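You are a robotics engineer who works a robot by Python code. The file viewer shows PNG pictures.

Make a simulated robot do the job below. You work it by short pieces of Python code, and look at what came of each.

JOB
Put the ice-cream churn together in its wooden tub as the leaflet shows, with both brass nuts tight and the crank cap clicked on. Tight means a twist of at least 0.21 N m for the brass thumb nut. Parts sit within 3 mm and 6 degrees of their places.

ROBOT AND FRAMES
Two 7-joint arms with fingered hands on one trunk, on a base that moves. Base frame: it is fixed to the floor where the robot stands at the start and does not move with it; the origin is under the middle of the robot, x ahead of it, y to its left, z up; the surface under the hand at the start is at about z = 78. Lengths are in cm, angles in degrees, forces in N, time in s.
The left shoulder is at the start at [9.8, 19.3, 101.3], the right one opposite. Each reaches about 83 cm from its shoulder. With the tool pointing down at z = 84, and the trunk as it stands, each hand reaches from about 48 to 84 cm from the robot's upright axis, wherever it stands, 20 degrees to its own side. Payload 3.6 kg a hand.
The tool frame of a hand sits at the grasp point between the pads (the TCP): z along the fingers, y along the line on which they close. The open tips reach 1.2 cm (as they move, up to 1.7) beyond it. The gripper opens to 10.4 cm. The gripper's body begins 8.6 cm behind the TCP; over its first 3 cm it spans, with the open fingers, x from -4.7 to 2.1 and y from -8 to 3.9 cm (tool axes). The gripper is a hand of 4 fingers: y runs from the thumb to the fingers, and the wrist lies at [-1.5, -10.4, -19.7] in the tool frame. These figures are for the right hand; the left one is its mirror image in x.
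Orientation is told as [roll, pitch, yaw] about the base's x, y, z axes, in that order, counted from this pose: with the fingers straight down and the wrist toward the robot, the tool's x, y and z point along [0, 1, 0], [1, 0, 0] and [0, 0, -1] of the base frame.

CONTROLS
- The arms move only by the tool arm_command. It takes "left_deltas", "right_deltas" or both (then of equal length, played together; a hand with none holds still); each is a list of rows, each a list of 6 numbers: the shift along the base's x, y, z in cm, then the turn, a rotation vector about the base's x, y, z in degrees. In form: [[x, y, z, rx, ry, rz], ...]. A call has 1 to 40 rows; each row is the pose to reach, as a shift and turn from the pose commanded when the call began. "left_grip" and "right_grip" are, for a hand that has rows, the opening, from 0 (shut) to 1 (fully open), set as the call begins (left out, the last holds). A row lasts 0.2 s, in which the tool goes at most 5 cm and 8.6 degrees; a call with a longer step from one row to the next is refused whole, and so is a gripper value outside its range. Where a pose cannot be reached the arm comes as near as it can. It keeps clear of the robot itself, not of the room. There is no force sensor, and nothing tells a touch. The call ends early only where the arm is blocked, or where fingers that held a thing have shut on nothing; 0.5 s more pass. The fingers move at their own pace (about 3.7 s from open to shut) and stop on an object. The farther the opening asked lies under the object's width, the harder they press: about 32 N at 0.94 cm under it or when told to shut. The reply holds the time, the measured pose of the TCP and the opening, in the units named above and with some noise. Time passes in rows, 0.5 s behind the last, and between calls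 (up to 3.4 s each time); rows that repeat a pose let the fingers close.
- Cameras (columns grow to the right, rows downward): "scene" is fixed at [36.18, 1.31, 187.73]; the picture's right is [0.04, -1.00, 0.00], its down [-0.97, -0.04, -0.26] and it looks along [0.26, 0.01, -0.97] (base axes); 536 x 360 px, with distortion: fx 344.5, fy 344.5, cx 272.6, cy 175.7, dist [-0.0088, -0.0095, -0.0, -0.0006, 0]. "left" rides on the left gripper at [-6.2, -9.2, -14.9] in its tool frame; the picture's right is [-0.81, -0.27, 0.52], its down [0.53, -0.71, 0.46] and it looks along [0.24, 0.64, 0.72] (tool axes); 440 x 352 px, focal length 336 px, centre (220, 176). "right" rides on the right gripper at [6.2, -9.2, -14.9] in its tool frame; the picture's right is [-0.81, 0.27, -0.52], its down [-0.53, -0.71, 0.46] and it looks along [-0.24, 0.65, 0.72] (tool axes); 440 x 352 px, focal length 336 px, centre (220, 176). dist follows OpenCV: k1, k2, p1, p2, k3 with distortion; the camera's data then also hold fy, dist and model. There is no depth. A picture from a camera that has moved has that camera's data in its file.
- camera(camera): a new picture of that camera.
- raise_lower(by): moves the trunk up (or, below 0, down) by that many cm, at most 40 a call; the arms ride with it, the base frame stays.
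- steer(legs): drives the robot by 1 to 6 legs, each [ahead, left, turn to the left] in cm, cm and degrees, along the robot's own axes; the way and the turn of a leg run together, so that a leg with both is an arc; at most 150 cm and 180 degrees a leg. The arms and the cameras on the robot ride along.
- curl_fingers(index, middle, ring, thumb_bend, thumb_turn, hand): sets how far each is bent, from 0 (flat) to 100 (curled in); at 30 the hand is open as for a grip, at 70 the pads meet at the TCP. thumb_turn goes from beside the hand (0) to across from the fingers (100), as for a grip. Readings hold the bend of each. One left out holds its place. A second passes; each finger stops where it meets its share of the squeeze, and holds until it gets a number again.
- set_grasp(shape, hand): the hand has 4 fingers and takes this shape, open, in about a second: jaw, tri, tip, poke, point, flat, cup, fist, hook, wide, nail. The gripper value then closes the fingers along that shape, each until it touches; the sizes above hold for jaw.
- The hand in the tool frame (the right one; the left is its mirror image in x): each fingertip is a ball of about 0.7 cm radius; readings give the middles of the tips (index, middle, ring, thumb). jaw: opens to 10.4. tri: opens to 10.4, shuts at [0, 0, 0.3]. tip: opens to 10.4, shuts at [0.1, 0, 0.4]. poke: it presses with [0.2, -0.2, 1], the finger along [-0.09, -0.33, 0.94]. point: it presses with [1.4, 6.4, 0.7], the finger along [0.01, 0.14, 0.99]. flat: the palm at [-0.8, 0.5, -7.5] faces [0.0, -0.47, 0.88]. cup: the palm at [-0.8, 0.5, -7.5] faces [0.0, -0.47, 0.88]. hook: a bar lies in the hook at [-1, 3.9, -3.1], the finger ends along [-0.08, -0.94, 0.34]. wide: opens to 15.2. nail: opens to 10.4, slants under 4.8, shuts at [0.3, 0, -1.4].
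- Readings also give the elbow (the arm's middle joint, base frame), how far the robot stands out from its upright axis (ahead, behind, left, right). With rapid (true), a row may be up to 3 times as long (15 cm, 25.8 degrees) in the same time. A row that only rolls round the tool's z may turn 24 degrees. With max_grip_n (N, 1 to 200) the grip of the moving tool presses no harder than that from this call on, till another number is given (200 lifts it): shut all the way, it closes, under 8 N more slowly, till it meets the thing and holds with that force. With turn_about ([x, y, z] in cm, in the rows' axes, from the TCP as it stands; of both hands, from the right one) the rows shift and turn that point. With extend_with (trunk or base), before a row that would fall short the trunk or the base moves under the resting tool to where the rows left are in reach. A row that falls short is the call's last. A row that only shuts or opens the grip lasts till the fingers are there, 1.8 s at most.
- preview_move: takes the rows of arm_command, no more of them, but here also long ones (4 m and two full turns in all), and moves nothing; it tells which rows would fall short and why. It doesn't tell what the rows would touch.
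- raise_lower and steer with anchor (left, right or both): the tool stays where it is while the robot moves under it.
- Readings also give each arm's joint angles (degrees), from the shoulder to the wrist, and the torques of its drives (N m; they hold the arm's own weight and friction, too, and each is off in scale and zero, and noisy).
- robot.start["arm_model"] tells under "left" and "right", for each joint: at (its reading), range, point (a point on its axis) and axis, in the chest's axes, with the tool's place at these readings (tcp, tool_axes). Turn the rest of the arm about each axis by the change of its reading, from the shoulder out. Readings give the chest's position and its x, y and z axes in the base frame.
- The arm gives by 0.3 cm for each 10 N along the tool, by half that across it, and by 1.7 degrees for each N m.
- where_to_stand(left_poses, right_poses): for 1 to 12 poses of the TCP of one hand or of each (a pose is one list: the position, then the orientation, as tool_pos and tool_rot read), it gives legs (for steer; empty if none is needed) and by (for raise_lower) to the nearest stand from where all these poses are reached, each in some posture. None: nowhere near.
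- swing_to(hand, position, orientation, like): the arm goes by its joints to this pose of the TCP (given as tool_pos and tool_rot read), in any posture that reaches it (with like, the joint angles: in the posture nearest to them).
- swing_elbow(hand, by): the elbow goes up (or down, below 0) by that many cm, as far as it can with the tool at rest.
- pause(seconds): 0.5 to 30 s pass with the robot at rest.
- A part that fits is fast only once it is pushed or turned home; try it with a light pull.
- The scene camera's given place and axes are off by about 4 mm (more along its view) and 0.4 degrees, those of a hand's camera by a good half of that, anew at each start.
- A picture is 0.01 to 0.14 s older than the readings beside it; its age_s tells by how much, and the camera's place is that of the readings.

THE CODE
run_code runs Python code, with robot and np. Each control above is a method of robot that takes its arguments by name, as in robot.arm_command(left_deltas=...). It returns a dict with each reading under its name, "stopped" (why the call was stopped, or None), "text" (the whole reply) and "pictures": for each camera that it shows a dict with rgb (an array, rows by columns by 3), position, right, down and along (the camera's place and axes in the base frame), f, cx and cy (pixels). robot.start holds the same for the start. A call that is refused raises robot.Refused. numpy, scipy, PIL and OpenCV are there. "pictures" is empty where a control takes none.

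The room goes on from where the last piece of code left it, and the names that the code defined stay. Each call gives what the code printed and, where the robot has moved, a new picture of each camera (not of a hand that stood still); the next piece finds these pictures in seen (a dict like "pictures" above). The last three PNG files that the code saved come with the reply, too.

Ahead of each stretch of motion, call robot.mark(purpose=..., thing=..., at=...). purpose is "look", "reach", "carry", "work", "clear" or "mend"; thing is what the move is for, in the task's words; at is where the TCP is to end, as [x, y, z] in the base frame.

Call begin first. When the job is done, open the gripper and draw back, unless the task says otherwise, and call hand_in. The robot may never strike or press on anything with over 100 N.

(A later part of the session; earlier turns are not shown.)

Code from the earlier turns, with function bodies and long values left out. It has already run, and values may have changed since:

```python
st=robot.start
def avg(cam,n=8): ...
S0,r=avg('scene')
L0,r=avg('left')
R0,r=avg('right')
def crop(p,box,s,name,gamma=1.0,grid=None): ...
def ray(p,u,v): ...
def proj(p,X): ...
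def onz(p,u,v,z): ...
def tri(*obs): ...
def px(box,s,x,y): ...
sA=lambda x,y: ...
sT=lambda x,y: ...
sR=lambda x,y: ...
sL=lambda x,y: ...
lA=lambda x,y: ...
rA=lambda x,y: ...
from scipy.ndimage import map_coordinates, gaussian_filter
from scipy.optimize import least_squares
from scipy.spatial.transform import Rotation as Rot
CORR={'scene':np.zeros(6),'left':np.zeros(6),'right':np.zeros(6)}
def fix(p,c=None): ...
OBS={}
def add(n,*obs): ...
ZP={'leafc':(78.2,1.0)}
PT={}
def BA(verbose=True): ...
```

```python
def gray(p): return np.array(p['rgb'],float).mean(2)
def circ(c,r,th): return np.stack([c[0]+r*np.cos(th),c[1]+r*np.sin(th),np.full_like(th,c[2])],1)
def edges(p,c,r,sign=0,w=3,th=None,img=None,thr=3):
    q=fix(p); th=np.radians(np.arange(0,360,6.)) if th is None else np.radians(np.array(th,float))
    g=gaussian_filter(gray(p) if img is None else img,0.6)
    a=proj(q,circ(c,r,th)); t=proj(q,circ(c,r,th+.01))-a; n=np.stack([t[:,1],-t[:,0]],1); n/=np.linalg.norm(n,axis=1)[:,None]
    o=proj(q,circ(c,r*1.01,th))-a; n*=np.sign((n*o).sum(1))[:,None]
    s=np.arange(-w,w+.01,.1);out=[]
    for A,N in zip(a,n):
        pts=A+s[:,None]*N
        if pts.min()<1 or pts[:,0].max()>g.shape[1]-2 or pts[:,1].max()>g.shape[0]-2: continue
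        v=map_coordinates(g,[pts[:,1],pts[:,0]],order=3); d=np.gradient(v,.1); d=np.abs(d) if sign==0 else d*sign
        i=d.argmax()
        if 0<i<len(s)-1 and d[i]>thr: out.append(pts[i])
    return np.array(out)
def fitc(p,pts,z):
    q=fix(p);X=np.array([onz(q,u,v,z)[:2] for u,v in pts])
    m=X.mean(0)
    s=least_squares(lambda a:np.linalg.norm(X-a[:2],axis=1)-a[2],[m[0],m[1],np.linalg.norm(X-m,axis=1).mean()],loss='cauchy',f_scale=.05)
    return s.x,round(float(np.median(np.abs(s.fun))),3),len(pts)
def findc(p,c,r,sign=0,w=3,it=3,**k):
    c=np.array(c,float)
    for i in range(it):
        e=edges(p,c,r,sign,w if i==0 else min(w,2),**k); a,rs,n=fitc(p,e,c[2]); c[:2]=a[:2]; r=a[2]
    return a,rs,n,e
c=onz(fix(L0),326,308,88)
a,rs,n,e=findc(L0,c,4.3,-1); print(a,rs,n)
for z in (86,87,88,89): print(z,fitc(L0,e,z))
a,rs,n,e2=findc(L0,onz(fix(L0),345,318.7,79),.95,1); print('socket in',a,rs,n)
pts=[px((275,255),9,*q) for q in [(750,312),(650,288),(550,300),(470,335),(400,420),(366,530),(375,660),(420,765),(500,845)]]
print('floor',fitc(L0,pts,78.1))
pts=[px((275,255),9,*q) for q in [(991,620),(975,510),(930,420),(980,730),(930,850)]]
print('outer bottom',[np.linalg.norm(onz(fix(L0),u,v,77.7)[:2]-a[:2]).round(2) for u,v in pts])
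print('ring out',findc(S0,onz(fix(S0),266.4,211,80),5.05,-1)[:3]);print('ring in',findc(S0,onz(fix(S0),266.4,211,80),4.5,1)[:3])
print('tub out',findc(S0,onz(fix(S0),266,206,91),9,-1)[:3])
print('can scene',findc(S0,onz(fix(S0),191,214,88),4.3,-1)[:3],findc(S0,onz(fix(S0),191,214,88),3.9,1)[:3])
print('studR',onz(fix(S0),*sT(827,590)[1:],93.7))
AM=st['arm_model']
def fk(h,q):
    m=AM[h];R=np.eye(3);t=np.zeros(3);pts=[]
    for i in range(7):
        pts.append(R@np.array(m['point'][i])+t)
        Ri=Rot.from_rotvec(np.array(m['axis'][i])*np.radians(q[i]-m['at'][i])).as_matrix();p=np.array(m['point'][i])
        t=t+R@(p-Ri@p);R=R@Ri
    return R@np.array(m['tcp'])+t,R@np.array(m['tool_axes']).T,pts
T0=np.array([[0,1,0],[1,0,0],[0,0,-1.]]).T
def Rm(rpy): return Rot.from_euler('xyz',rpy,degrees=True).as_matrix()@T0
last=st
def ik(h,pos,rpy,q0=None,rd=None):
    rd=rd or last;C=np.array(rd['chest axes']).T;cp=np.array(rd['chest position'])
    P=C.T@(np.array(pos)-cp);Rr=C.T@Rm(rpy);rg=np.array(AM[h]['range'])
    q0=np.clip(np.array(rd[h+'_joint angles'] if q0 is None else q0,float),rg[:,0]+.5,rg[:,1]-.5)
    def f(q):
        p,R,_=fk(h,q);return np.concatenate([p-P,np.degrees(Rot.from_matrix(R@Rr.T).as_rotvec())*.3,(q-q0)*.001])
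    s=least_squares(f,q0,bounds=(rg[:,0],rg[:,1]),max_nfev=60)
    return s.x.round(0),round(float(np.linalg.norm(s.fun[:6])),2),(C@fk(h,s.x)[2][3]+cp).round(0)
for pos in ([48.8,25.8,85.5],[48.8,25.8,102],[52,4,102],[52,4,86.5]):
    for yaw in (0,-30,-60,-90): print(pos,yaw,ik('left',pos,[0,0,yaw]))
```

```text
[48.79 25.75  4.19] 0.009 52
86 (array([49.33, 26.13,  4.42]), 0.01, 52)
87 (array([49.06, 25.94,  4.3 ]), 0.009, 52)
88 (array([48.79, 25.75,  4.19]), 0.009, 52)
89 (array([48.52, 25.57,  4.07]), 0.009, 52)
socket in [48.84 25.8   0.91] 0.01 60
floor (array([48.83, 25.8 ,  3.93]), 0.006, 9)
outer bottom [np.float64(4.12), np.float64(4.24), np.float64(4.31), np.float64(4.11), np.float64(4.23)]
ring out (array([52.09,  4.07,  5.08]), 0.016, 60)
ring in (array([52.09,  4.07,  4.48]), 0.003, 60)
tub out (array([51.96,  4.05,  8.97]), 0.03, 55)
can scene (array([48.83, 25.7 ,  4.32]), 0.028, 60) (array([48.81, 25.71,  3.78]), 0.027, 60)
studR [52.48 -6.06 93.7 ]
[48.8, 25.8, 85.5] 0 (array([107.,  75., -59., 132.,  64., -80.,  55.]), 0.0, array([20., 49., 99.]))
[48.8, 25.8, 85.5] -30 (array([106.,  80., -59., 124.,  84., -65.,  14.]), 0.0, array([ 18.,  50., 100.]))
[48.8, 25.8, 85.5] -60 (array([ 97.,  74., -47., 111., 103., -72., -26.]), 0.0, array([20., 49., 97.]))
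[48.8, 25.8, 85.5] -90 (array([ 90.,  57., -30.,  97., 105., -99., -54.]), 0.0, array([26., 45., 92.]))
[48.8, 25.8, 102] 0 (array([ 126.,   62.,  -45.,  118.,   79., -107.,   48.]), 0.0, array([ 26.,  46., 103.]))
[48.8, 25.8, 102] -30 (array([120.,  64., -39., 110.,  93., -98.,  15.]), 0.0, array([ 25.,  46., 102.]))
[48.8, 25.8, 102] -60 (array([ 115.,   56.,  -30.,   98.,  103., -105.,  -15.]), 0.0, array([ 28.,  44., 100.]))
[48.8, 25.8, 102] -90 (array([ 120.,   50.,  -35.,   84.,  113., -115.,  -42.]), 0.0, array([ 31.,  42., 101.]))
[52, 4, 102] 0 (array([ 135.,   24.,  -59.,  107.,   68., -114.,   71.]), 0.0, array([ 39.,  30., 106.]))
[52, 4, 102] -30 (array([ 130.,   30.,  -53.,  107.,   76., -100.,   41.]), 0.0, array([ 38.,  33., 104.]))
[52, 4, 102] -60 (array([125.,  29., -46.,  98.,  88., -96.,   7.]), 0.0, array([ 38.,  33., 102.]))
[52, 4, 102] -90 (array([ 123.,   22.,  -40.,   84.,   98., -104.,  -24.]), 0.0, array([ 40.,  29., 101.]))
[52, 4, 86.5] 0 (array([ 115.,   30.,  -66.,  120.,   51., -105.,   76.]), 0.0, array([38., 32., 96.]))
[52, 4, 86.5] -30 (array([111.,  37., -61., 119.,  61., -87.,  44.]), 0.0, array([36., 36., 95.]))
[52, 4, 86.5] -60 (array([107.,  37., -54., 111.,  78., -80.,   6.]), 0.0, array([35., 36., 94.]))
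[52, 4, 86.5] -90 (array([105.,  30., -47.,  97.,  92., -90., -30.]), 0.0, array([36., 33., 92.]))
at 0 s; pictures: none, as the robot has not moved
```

```python
CMD={h:[np.array(st[h+'_tool_pos'],float),Rot.identity()] for h in ('left','right')}
PICS=[]
def E(rpy): return Rot.from_euler('xyz',rpy,degrees=True)
def path(h,wps,v=4.0,w=7.5,blend=3.0,n=None):
    # wps: list of [x,y,z,roll,pitch,yaw]; rounded corners, eased ends
    p0,R0_=CMD[h]; pts=[np.concatenate([p0,R0_.as_euler('xyz',degrees=True)])]
    for a in wps:
        a=np.array(a,float); pts.append(a if len(a)==6 else np.concatenate([a,pts[-1][3:]]))
    pts=np.array(pts)
    dense=[pts[0]]
    for i in range(1,len(pts)):
        if i<len(pts)-1 and blend>0:
            d0=np.linalg.norm(pts[i,:3]-pts[i-1,:3]);d1=np.linalg.norm(pts[i+1,:3]-pts[i,:3])
            A=pts[i]+(pts[i-1]-pts[i])*min(.5,blend/max(d0,1e-6));B=pts[i]+(pts[i+1]-pts[i])*min(.5,blend/max(d1,1e-6))
            for t in np.linspace(0,1,9): dense.append((1-t)**2*A+2*t*(1-t)*pts[i]+t*t*B)
        else: dense.append(pts[i])
    dense=np.array(dense);d=np.diff(dense,axis=0)
    cost=np.maximum(np.linalg.norm(d[:,:3],axis=1)/v,np.linalg.norm(d[:,3:],axis=1)/w)+1e-9
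    s=np.concatenate([[0],np.cumsum(cost)]);T=s[-1]
    if n is None: n=int(np.ceil(T+(1.0 if T>2 else 0)))
    wt=np.ones(n)
    if n>=4: wt[0]=wt[-1]=.5
    u=np.cumsum(wt)/wt.sum()*T
    out=np.stack([np.interp(u,s,dense[:,k]) for k in range(6)],1)
    return out
def rows(h,poses):
    p0,R0_=CMD[h]
    return [list(map(float,np.concatenate([a[:3]-p0,(E(a[3:])*R0_.inv()).as_rotvec(degrees=True)]))) for a in poses]
def show(r,hs):
    print('t',r.get('clock'),'stopped',r['stopped'],'chest',r['chest position'])
    for h in hs: print(h,r[h+'_tool_pos'],r[h+'_tool_rot'],'cmd',CMD[h][0],'open',r[h+'_opening'],'bend',r[h+'_bend'],'\n  tips',r[h+'_fingertips'],'\n  q',r[h+'_joint angles'],'tq',r[h+'_joint torques'])
def go(left=None,right=None,lg=None,rg=None,v=4.0,w=7.5,blend=3.0,hold=0,prev=False,quiet=False,**kw):
    global last
    W={h:x for h,x in (('left',left),('right',right)) if x is not None}
    n=max(len(path(h,x,v,w,blend)) for h,x in W.items())
    PO={h:path(h,x,v,w,blend,n) for h,x in W.items()}
    a={}
    for h in W:
        rr=rows(h,PO[h]); a[h+'_deltas']=rr+[rr[-1]]*hold
    if prev:
        r=robot.preview_move(**a); print(r['text']); return r
    if lg is not None: a['left_grip']=float(lg)
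    if rg is not None: a['right_grip']=float(rg)
    r=robot.arm_command(**a,**kw); last=r
    for h in W: CMD[h]=[PO[h][-1][:3].copy(),E(PO[h][-1][3:])]
    if r['stopped']: print(r['text'])
    if not quiet: show(r,W)
    return r
def snap(cam,n=6):
    q,_=avg(cam,n);q['cam']=cam;PICS.append(q);return q
robot.mark(purpose='reach',thing='can',at=[48.8,25.8,86.4])
r=robot.set_grasp(shape='tri',hand='left'); show(r,['left'])
r=go(left=[[48.8,25.8,92,0,0,-40]],v=3)
print(r['text'])
L1=snap('left');S1=snap('scene')
crop(L1,(0,0,440,352),2.5,'a.png',grid=20)
```

```text
t 0.9 stopped None chest [8.2, 0.03, 102.43]
left [48.55, 25.3, 108.27] [0.0, 0.0, 0.0] cmd [ 48.55  25.3  108.27] open 10.2 bend [31.0, 30.0, 92.0, 30.0, 97.0] 
  tips [[-0.81, 5.76, 0.29], [0.92, 5.84, 0.38], [2.53, -0.78, -5.12], [0.04, -5.87, 0.31]] 
  q [135.9, 54.7, -44.6, 109.0, 80.9, -115.2, 45.8] tq [8.81, -1.27, 3.33, -1.57, -0.49, 0.67, 0.16]
t 2.8 stopped None chest [8.2, 0.03, 102.43]
left [48.57, 25.59, 92.1] [0.1, -0.1, -40.1] cmd [48.8 25.8 92. ] open 10.2 bend [31.0, 30.0, 95.0, 30.0, 97.0] 
  tips [[-0.81, 5.76, 0.29], [0.92, 5.84, 0.38], [2.48, -0.65, -5.48], [-0.03, -6.03, 0.22]] 
  q [109.9, 75.4, -49.3, 117.1, 96.3, -76.1, 1.5] tq [6.72, 2.03, 4.94, -1.08, 0.18, 0.71, 0.12]
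clock: 2.8
left_tool_pos: [48.57, 25.59, 92.1]
left_tool_rot: [0.1, -0.1, -40.1]
left_opening: 10.2
left_shape: tri
left_bend: [31.0, 30.0, 95.0, 30.0, 97.0]
left_fingertips: [[-0.81, 5.76, 0.29], [0.92, 5.84, 0.38], [2.48, -0.65, -5.48], [-0.03, -6.03, 0.22]]
left_joint angles: [109.9, 75.4, -49.3, 117.1, 96.3, -76.1, 1.5]
left_joint torques: [6.72, 2.03, 4.94, -1.08, 0.18, 0.71, 0.12]
left_elbow: [20.11, 48.79, 100.17]
right_tool_pos: [53.88, -21.4, 107.37]
right_tool_rot: [0.0, 0.0, 0.0]
right_opening: 10.37
right_shape: jaw
right_bend: [30.0, 30.0, 30.0, 30.0, 97.0]
right_fingertips: [[0.64, 5.76, 0.31], [-1.12, 5.84, 0.39], [-2.76, 5.92, 0.05], [-0.07, -5.83, 0.28]]
right_joint angles: [133.1, 44.3, -45.5, 101.3, -109.0, 114.1, -135.8]
right_joint torques: [20.75, -1.63, 3.45, 0.2, -0.44, -0.48, 0.1]
right_elbow: [33.2, -39.55, 105.84]
left joints allow a turn about the tool's z of: [170.0, -170.0]
trunk travel left (down, up): [-24.0, 29.6]
robot x, y, heading: [0.05, -0.09, -0.1]
stands out: [61.6, 29.3, 56.1, 47.4]
chest position: [8.2, 0.03, 102.43]
chest axes: [[0.7958, 0.0, -0.6055], [0.0, 1.0, 0.0], [0.6055, 0.0, 0.7958]]
at 3 s; pictures: scene, left, a.png
```

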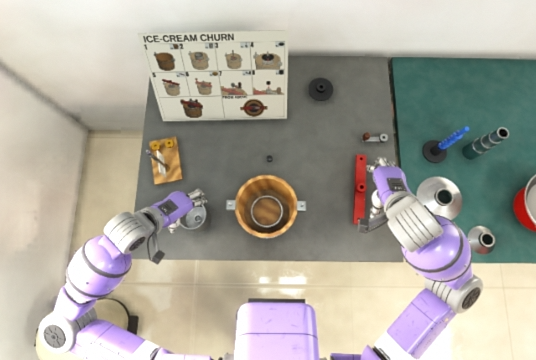

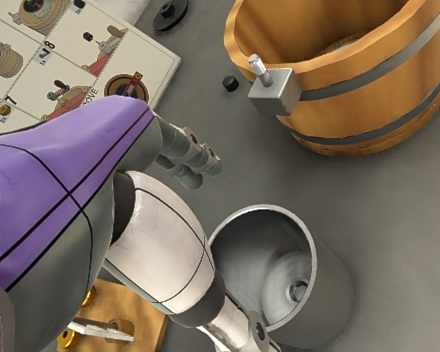

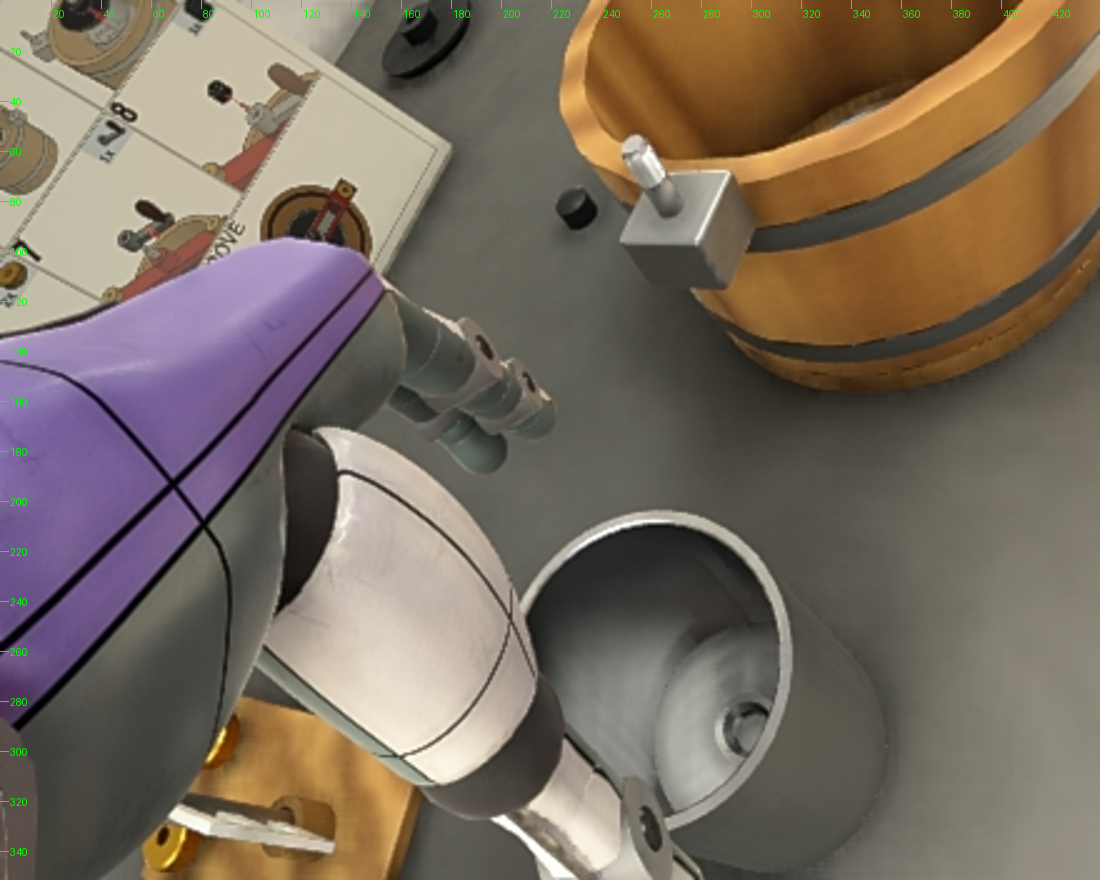

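```python
def toolpose(p):
    h=p['cam'];p0=st['pictures'][h]
    M0=np.stack([p0['right'],p0['down'],p0['along']],1);M=np.stack([p['right'],p['down'],p['along']],1)
    R=Rot.from_matrix(M@M0.T); t=np.array(p['position'])+R.apply(np.array(st[h+'_tool_pos'])-p0['position'])
    return t,R.as_euler('xyz',degrees=True)
print(toolpose(L1),toolpose(L0),toolpose(R0))
crop(L1,(120,40,320,130),6,'a.png',grid=10)
crop(L1,(50,265,180,352),8,'b.png',grid=10)
crop(S1,(138,130,190,190),16,'c.png',grid=10)
a,rs,n,e1=findc(L1,[48.8,25.8,87.8],4.2,-1,w=5,th=np.arange(-190,10,5));
for z in (87,87.5,88,88.5): print(z,fitc(L0,e,z),fitc(L1,e1,z))
for n in ['studL','lug1','lug2','cap','leafc','leafn','nutR']: print(n,proj(fix(L1),PT[n]))
```

```text
(array([48.73, 25.75, 92.1 ]), array([  0.02,  -0.31, -40.36])) (array([ 48.55,  25.3 , 108.27]), array([-0.,  0.,  0.])) (array([ 53.88, -21.4 , 107.36]), array([-0.,  0.,  0.]))
87 (array([49.06, 25.94,  4.3 ]), 0.009, 52) (array([49.6 , 25.89,  4.37]), 0.007, 39)
87.5 (array([48.92, 25.85,  4.24]), 0.009, 52) (array([49.3 , 25.92,  4.26]), 0.006, 39)
88 (array([48.79, 25.75,  4.19]), 0.009, 52) (array([49.01, 25.95,  4.15]), 0.006, 39)
88.5 (array([48.65, 25.66,  4.13]), 0.009, 52) (array([48.71, 25.98,  4.04]), 0.006, 39)
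studL [[256.4   58.02]]
lug1 [[249.95  95.59]]
lug2 [[281.81  94.12]]
cap [[228.5   81.12]]
leafc [[180.43  59.78]]
leafn [[137.86  77.59]]
nutR [[ 82.58 297.55]]
at 3 s; pictures: a.png, b.png, c.png
```

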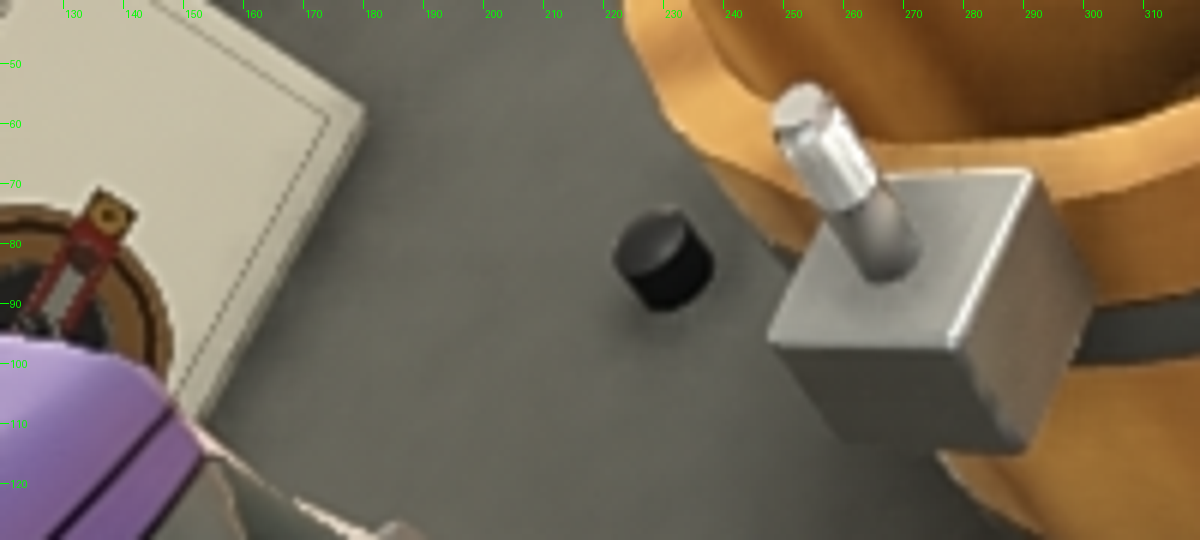

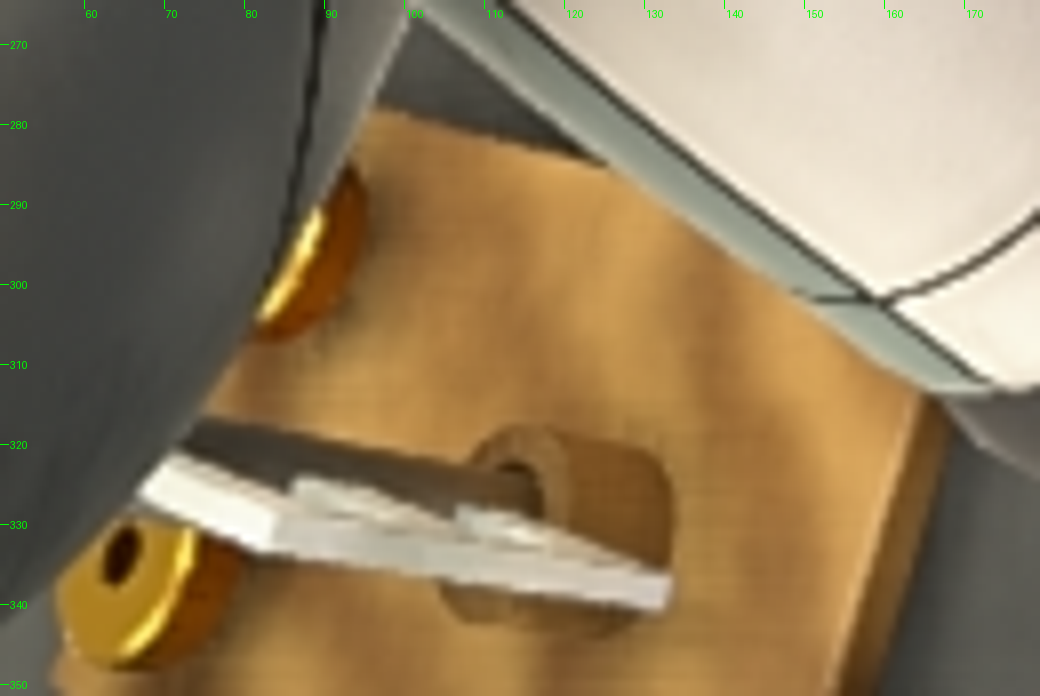

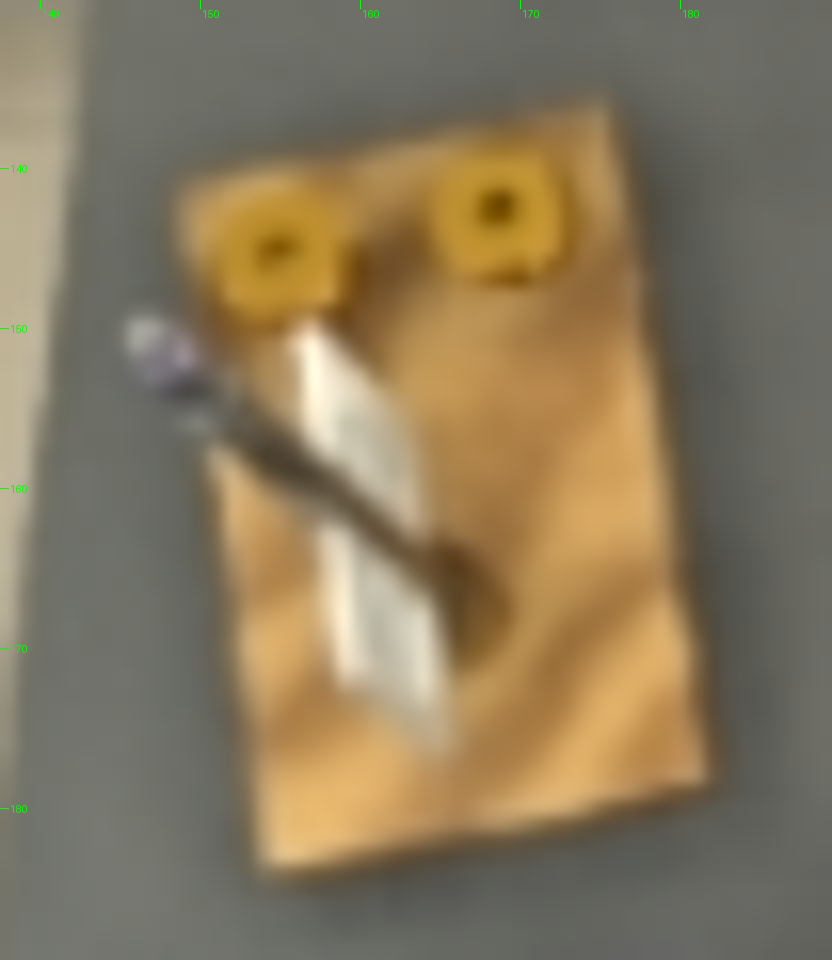

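```python
def O(p,box,s): return lambda x,y:(p,*px(box,s,x,y))
a1=O(L1,(120,40),6);b1=O(L1,(50,265),8);c1=O(S1,(138,130),16)
add('studL',a1(800,104));add('lug1',a1(767,341));add('lug2',a1(955,346));add('cap',a1(652,240));add('leafc',a1(364,110));add('leafi',a1(329,120));add('leafn',a1(109,215))
lB=O(L0,(380,90),7)
add('lug3',a1(1030,170),lB(396,877));add('nutL',b1(122,556),c1(279,249));add('studLb',a1(890,257),lB(226,858))
def BA(verbose=True):
    names=[n for n in OBS if len(OBS[n])>1]
    pics={}
    for n in names:
        for p,u,v in OBS[n]: pics.setdefault(id(p),[p,[],[]]);pics[id(p)][1].append(names.index(n));pics[id(p)][2].append((u,v))
    hp=[k for k in pics if pics[k][0]['cam']!='scene'];N=len(names)
    x0=np.concatenate([CORR['scene'],CORR['left'],CORR['right']]+[PT.get(n,tri(*OBS[n])[0]) for n in names]+[pics[k][0].get('own',np.zeros(6)) for k in hp])
    def res(x):
        C={'scene':x[:6],'left':x[6:12],'right':x[12:18]};X=x[18:18+3*N].reshape(-1,3);Ow=x[18+3*N:].reshape(-1,6)
        r=[C['scene']/[.4,.4,.7,.35,.35,.35],C['left']/[.2,.2,.35,.2,.2,.2],C['right']/[.2,.2,.35,.2,.2,.2],(Ow/[.08,.08,.08,.12,.12,.12]).ravel()]
        for k,(p,ii,uv) in pics.items():
            c=C[p['cam']]+(Ow[hp.index(k)] if k in hp else 0)
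            r.append(((proj(fix(p,c),X[ii])-uv)/(0.35 if p['cam']=='scene' else 0.6)).ravel())
        r.append([(X[names.index(n)][2]-z)/s for n,(z,s) in ZP.items() if n in names])
        return np.concatenate(r)
    s=least_squares(res,x0,loss='soft_l1',f_scale=2)
    x=s.x;sd=np.sqrt(np.diag(np.linalg.inv(s.jac.T@s.jac)))
    CORR.update({'scene':x[:6],'left':x[6:12],'right':x[12:18]})
    for j,k in enumerate(hp): pics[k][0]['own']=x[18+3*N+6*j:24+3*N+6*j]
    for i,n in enumerate(names):
        PT[n]=x[18+3*i:21+3*i]
        if verbose is True or (verbose and n in verbose): print(n,PT[n],sd[18+3*i:21+3*i],[round(float(np.linalg.norm(proj(fix(p),PT[n])[0]-[u,v])),1) for p,u,v in OBS[n]])
    print(CORR,s.cost)
def fix(p,c=None):
    c=CORR[p['cam']]+p.get('own',0) if c is None else c
    M=np.stack([p['right'],p['down'],p['along']],1).astype(float)
    U,_,Vt=np.linalg.svd(M);M=U@Vt
    M2=M@Rot.from_rotvec(np.radians(c[3:])).as_matrix()
    q=dict(p);q['position']=np.array(p['position'])+M@c[:3];q['right'],q['down'],q['along']=M2.T
    return q
BA()
print(L0['own'],L1['own'])
for z in (87.5,88,88.5): print(z,fitc(L0,e,z),fitc(L1,e1,z))
print('ring',findc(S1,[52,4,80],5.05,-1)[:3],'tub',findc(S1,[52,4,91.2],9,-1)[:3],'studR',onz(fix(S0),*sT(827,590)[1:],PT['studL'][2]))
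```

```text
nutR [73.5  37.26 80.03] [0.42 0.32 0.64] [0.0, 0.1]
bc1 [76.71 35.92 78.05] [0.45 0.32 0.66] [0.2, 0.3]
bc2 [62.1  32.18 77.65] [0.38 0.31 0.82] [0.0, 0.0]
socket0 [49.17 25.65 78.74] [0.31 0.29 1.28] [0.2, 0.2]
studL [51.86 14.   93.8 ] [0.17 0.17 0.27] [0.1, 0.2, 0.1]
lug1 [53.24 15.18 91.12] [0.18 0.17 0.29] [0.5, 0.6, 0.1]
lug2 [50.6  15.05 91.06] [0.18 0.17 0.29] [0.4, 0.4, 0.2]
cap [69.97  3.85 79.06] [0.28 0.21 0.39] [0.0, 0.4, 0.5]
lid [ 96.31 -12.73  80.1 ] [0.55 0.27 0.55] [0.0, 0.1]
crank [ 78.83 -33.84  79.66] [0.54 0.42 0.77] [0.1, 0.2]
knob [ 78.48 -27.63  82.27] [0.5  0.34 0.68] [0.1, 0.2]
bfar [ 71.43 -26.42  78.46] [0.52 0.36 0.94] [0.0, 0.0]
bmid [ 61.44 -26.    80.04] [0.55 0.46 1.53] [0.1, 0.1]
bcr [ 72.87 -28.18  78.33] [0.53 0.38 0.92] [0.1, 0.1]
bcl [ 72.62 -24.77  78.86] [0.5  0.33 0.86] [0.2, 0.2]
leafc [84.59 -1.27 78.29] [0.36 0.22 0.4 ] [0.1, 0.4, 0.2, 0.3]
leafi [85.01 -0.39 78.88] [0.38 0.22 0.41] [0.1, 0.3, 0.4]
leafn [86.34  5.92 82.27] [0.37 0.21 0.38] [0.3, 0.5, 0.3, 0.3]
leafh [86.15  9.81 82.26] [0.41 0.22 0.41] [0.2, 0.2]
lug3 [50.73 12.56 91.1 ] [0.18 0.18 0.29] [0.2, 0.2]
nutL [72.31 41.61 80.18] [0.36 0.28 0.44] [0.0, 0.0]
studLb [51.89 14.   91.29] [0.18 0.18 0.29] [0.4, 0.4]
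{'scene': array([ 0.13,  0.23,  0.31, -0.54, -0.08, -0.28]), 'left': array([ 0.02, -0.31, -0.07,  0.14, -0.03, -0.  ]), 'right': array([ 0.01,  0.02,  0.39, -0.07,  0.07,  0.07])} 12.86004283220942
[-0.05 -0.04  0.03  0.17  0.09  0.08] [ 0.06 -0.   -0.04 -0.1  -0.1  -0.08]
87.5 (array([49.2 , 25.66,  4.25]), 0.009, 52) (array([49.24, 25.73,  4.26]), 0.006, 39)
88 (array([49.06, 25.56,  4.19]), 0.009, 52) (array([48.94, 25.75,  4.15]), 0.006, 39)
88.5 (array([48.93, 25.47,  4.13]), 0.009, 52) (array([48.64, 25.78,  4.04]), 0.006, 39)
ring (array([52.3 ,  3.9 ,  5.07]), 0.002, 60) tub (array([52.13,  3.87,  8.92]), 0.031, 56) studR [52.65 -6.2  93.8 ]
at 3 s; pictures: none, as the robot has not moved
```

```python
robot.mark(purpose='reach',thing='can',at=[49.1,25.7,86.3])
go(left=[[49.1,25.75,90],[49.1,25.75,86.3]],v=2,blend=1)
def grip(h,g,f=None,n=1):
    global last
    kw={h+'_deltas':[[0]*6]*n,h+'_grip':float(g)}
    if f: kw['max_grip_n']=f
    r=robot.arm_command(**kw);last=r;show(r,[h]);return r
r=grip('left',0,15)
L2=snap('left');crop(L2,(0,0,440,352),2.5,'a.png',grid=20);print(toolpose(L2))
```

```text
t 4.0 stopped None chest [8.2, 0.03, 102.43]
left [49.02, 25.64, 86.18] [0.1, -0.1, -39.9] cmd [49.1  25.75 86.3 ] open 10.2 bend [31.0, 30.0, 95.0, 30.0, 97.0] 
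  tips [[-0.81, 5.76, 0.29], [0.92, 5.84, 0.38], [2.48, -0.65, -5.48], [-0.03, -6.03, 0.22]] 
  q [101.8, 77.6, -52.1, 119.1, 91.6, -66.8, -0.2] tq [6.86, 4.19, 4.65, -0.48, 0.07, 0.92, 0.11]
t 5.7 stopped None chest [8.2, 0.03, 102.43]
left [49.0, 25.63, 86.16] [0.1, 0.0, -39.9] cmd [49.1  25.75 86.3 ] open 7.69 bend [40.0, 40.0, 98.0, 40.0, 99.0] 
  tips [[-0.94, 4.6, 0.41], [0.92, 4.6, 0.39], [2.58, -0.72, -6.01], [0.0, -4.63, 0.33]] 
  q [101.8, 77.6, -52.1, 119.1, 91.6, -66.9, -0.1] tq [7.56, 3.41, 4.75, -0.86, -0.07, 0.82, 0.17]
(array([49.16, 25.63, 86.36]), array([  0.1 ,  -0.2 , -40.17]))
at 6 s; pictures: scene, left, a.png
```

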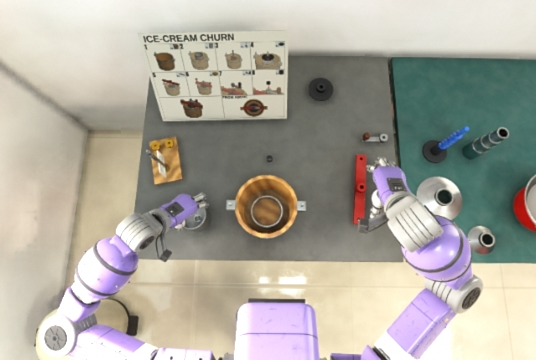

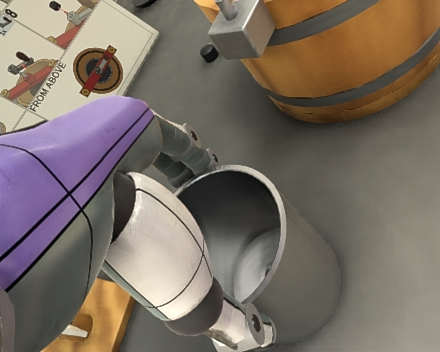

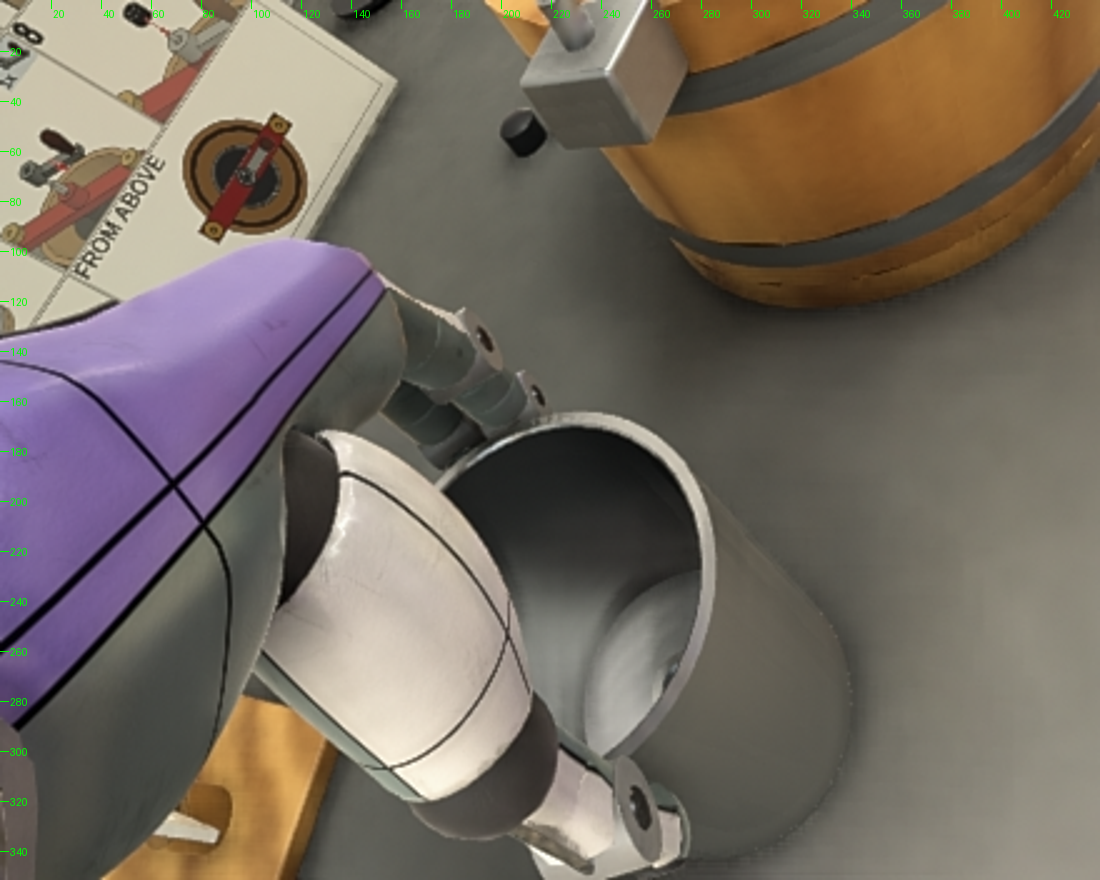

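```python
print(findc(L2,[49.1,25.7,87.8],4.2,-1,w=5,th=np.arange(-190,-50,5))[:3])
W=[[49.1,25.75,104.5],[52.3,3.9,104.5],[52.3,3.9,98]]
go(left=W,prev=True)
robot.mark(purpose='carry',thing='can',at=[52.3,3.9,87.3])
go(left=W,v=3.2,blend=4)
L3=snap('left');S3=snap('scene');crop(L3,(0,0,440,352),2.5,'a.png',grid=20);print(toolpose(L3))
crop(S3,(215,150,315,250),9,'b.png',grid=10)
```

```text
(array([49.12, 25.55,  4.19]), 0.004, 27)
every row is in reach
left fingertips at the last pose, as now bent (base frame): [[55.3, 0.2, 97.6], [56.4, 1.6, 97.6], [53.4, 6.2, 104.0], [48.8, 6.8, 97.7]]
t 9.2 stopped None chest [8.24, 0.08, 102.52]
left [52.51, 3.82, 97.86] [0.1, -0.1, -39.9] cmd [52.3  3.9 98. ] open 7.69 bend [42.0, 40.0, 100.0, 40.0, 99.0] 
  tips [[-0.9, 4.39, 0.41], [0.92, 4.6, 0.39], [2.49, -0.48, -6.59], [0.0, -4.63, 0.33]] 
  q [128.3, 35.3, -59.4, 108.7, 80.6, -87.9, 31.4] tq [11.35, 0.17, 5.19, -0.74, -0.51, 1.08, 0.13]
(array([52.36,  3.77, 97.86]), array([  0.06,  -0.24, -40.05]))
at 9 s; pictures: scene, left, a.png, b.png
```

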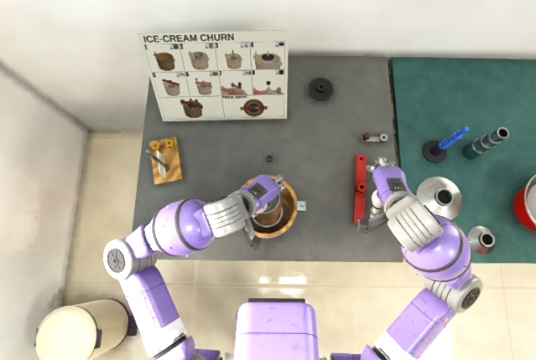

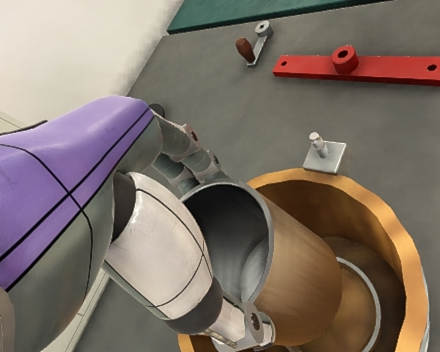

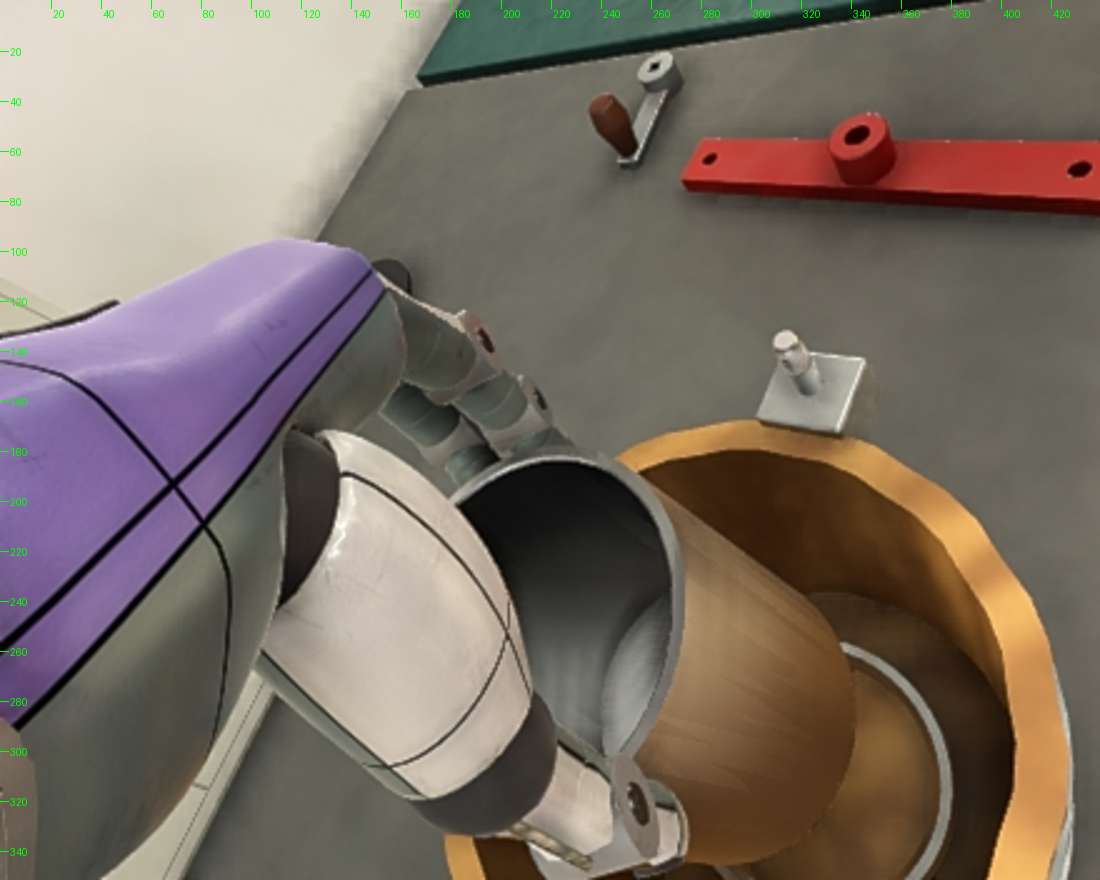

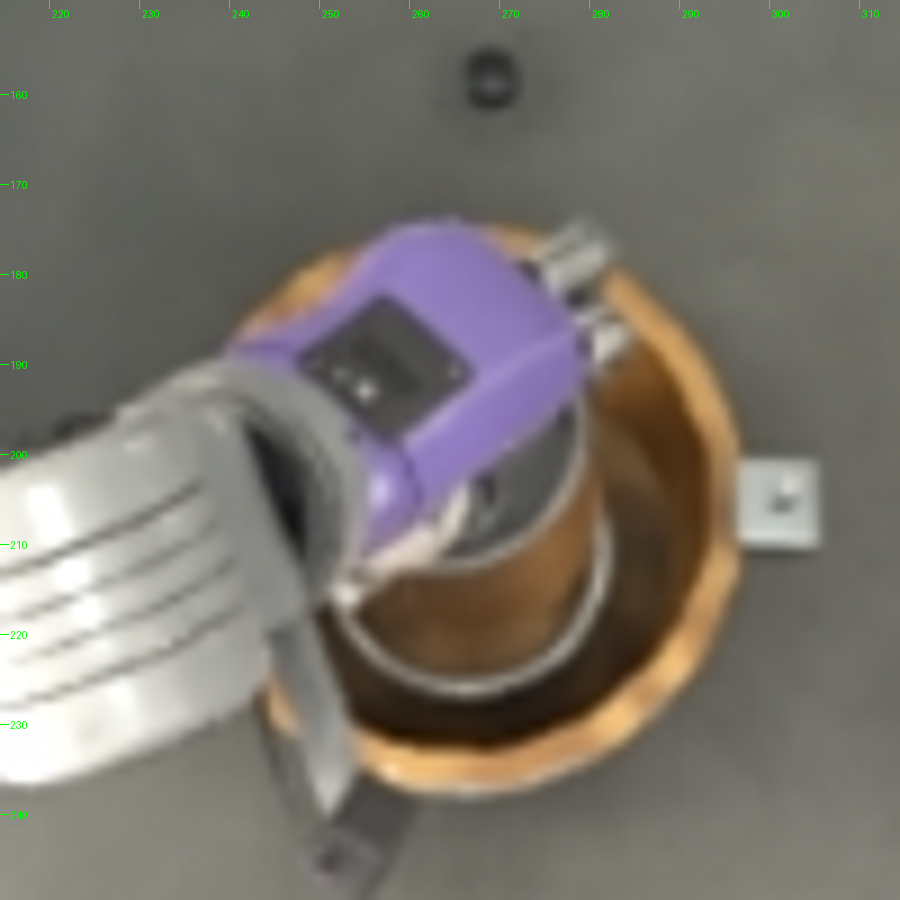

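```python
crop(L3,(165,165,400,352),5,'a.png',grid=10,gamma=.8)
crop(L3,(225,10,440,180),5,'b.png',grid=10)
crop(L2,(165,150,400,352),5,'c.png',grid=10,gamma=.8)
```

```text
at 9 s; pictures: a.png, b.png, c.png
```

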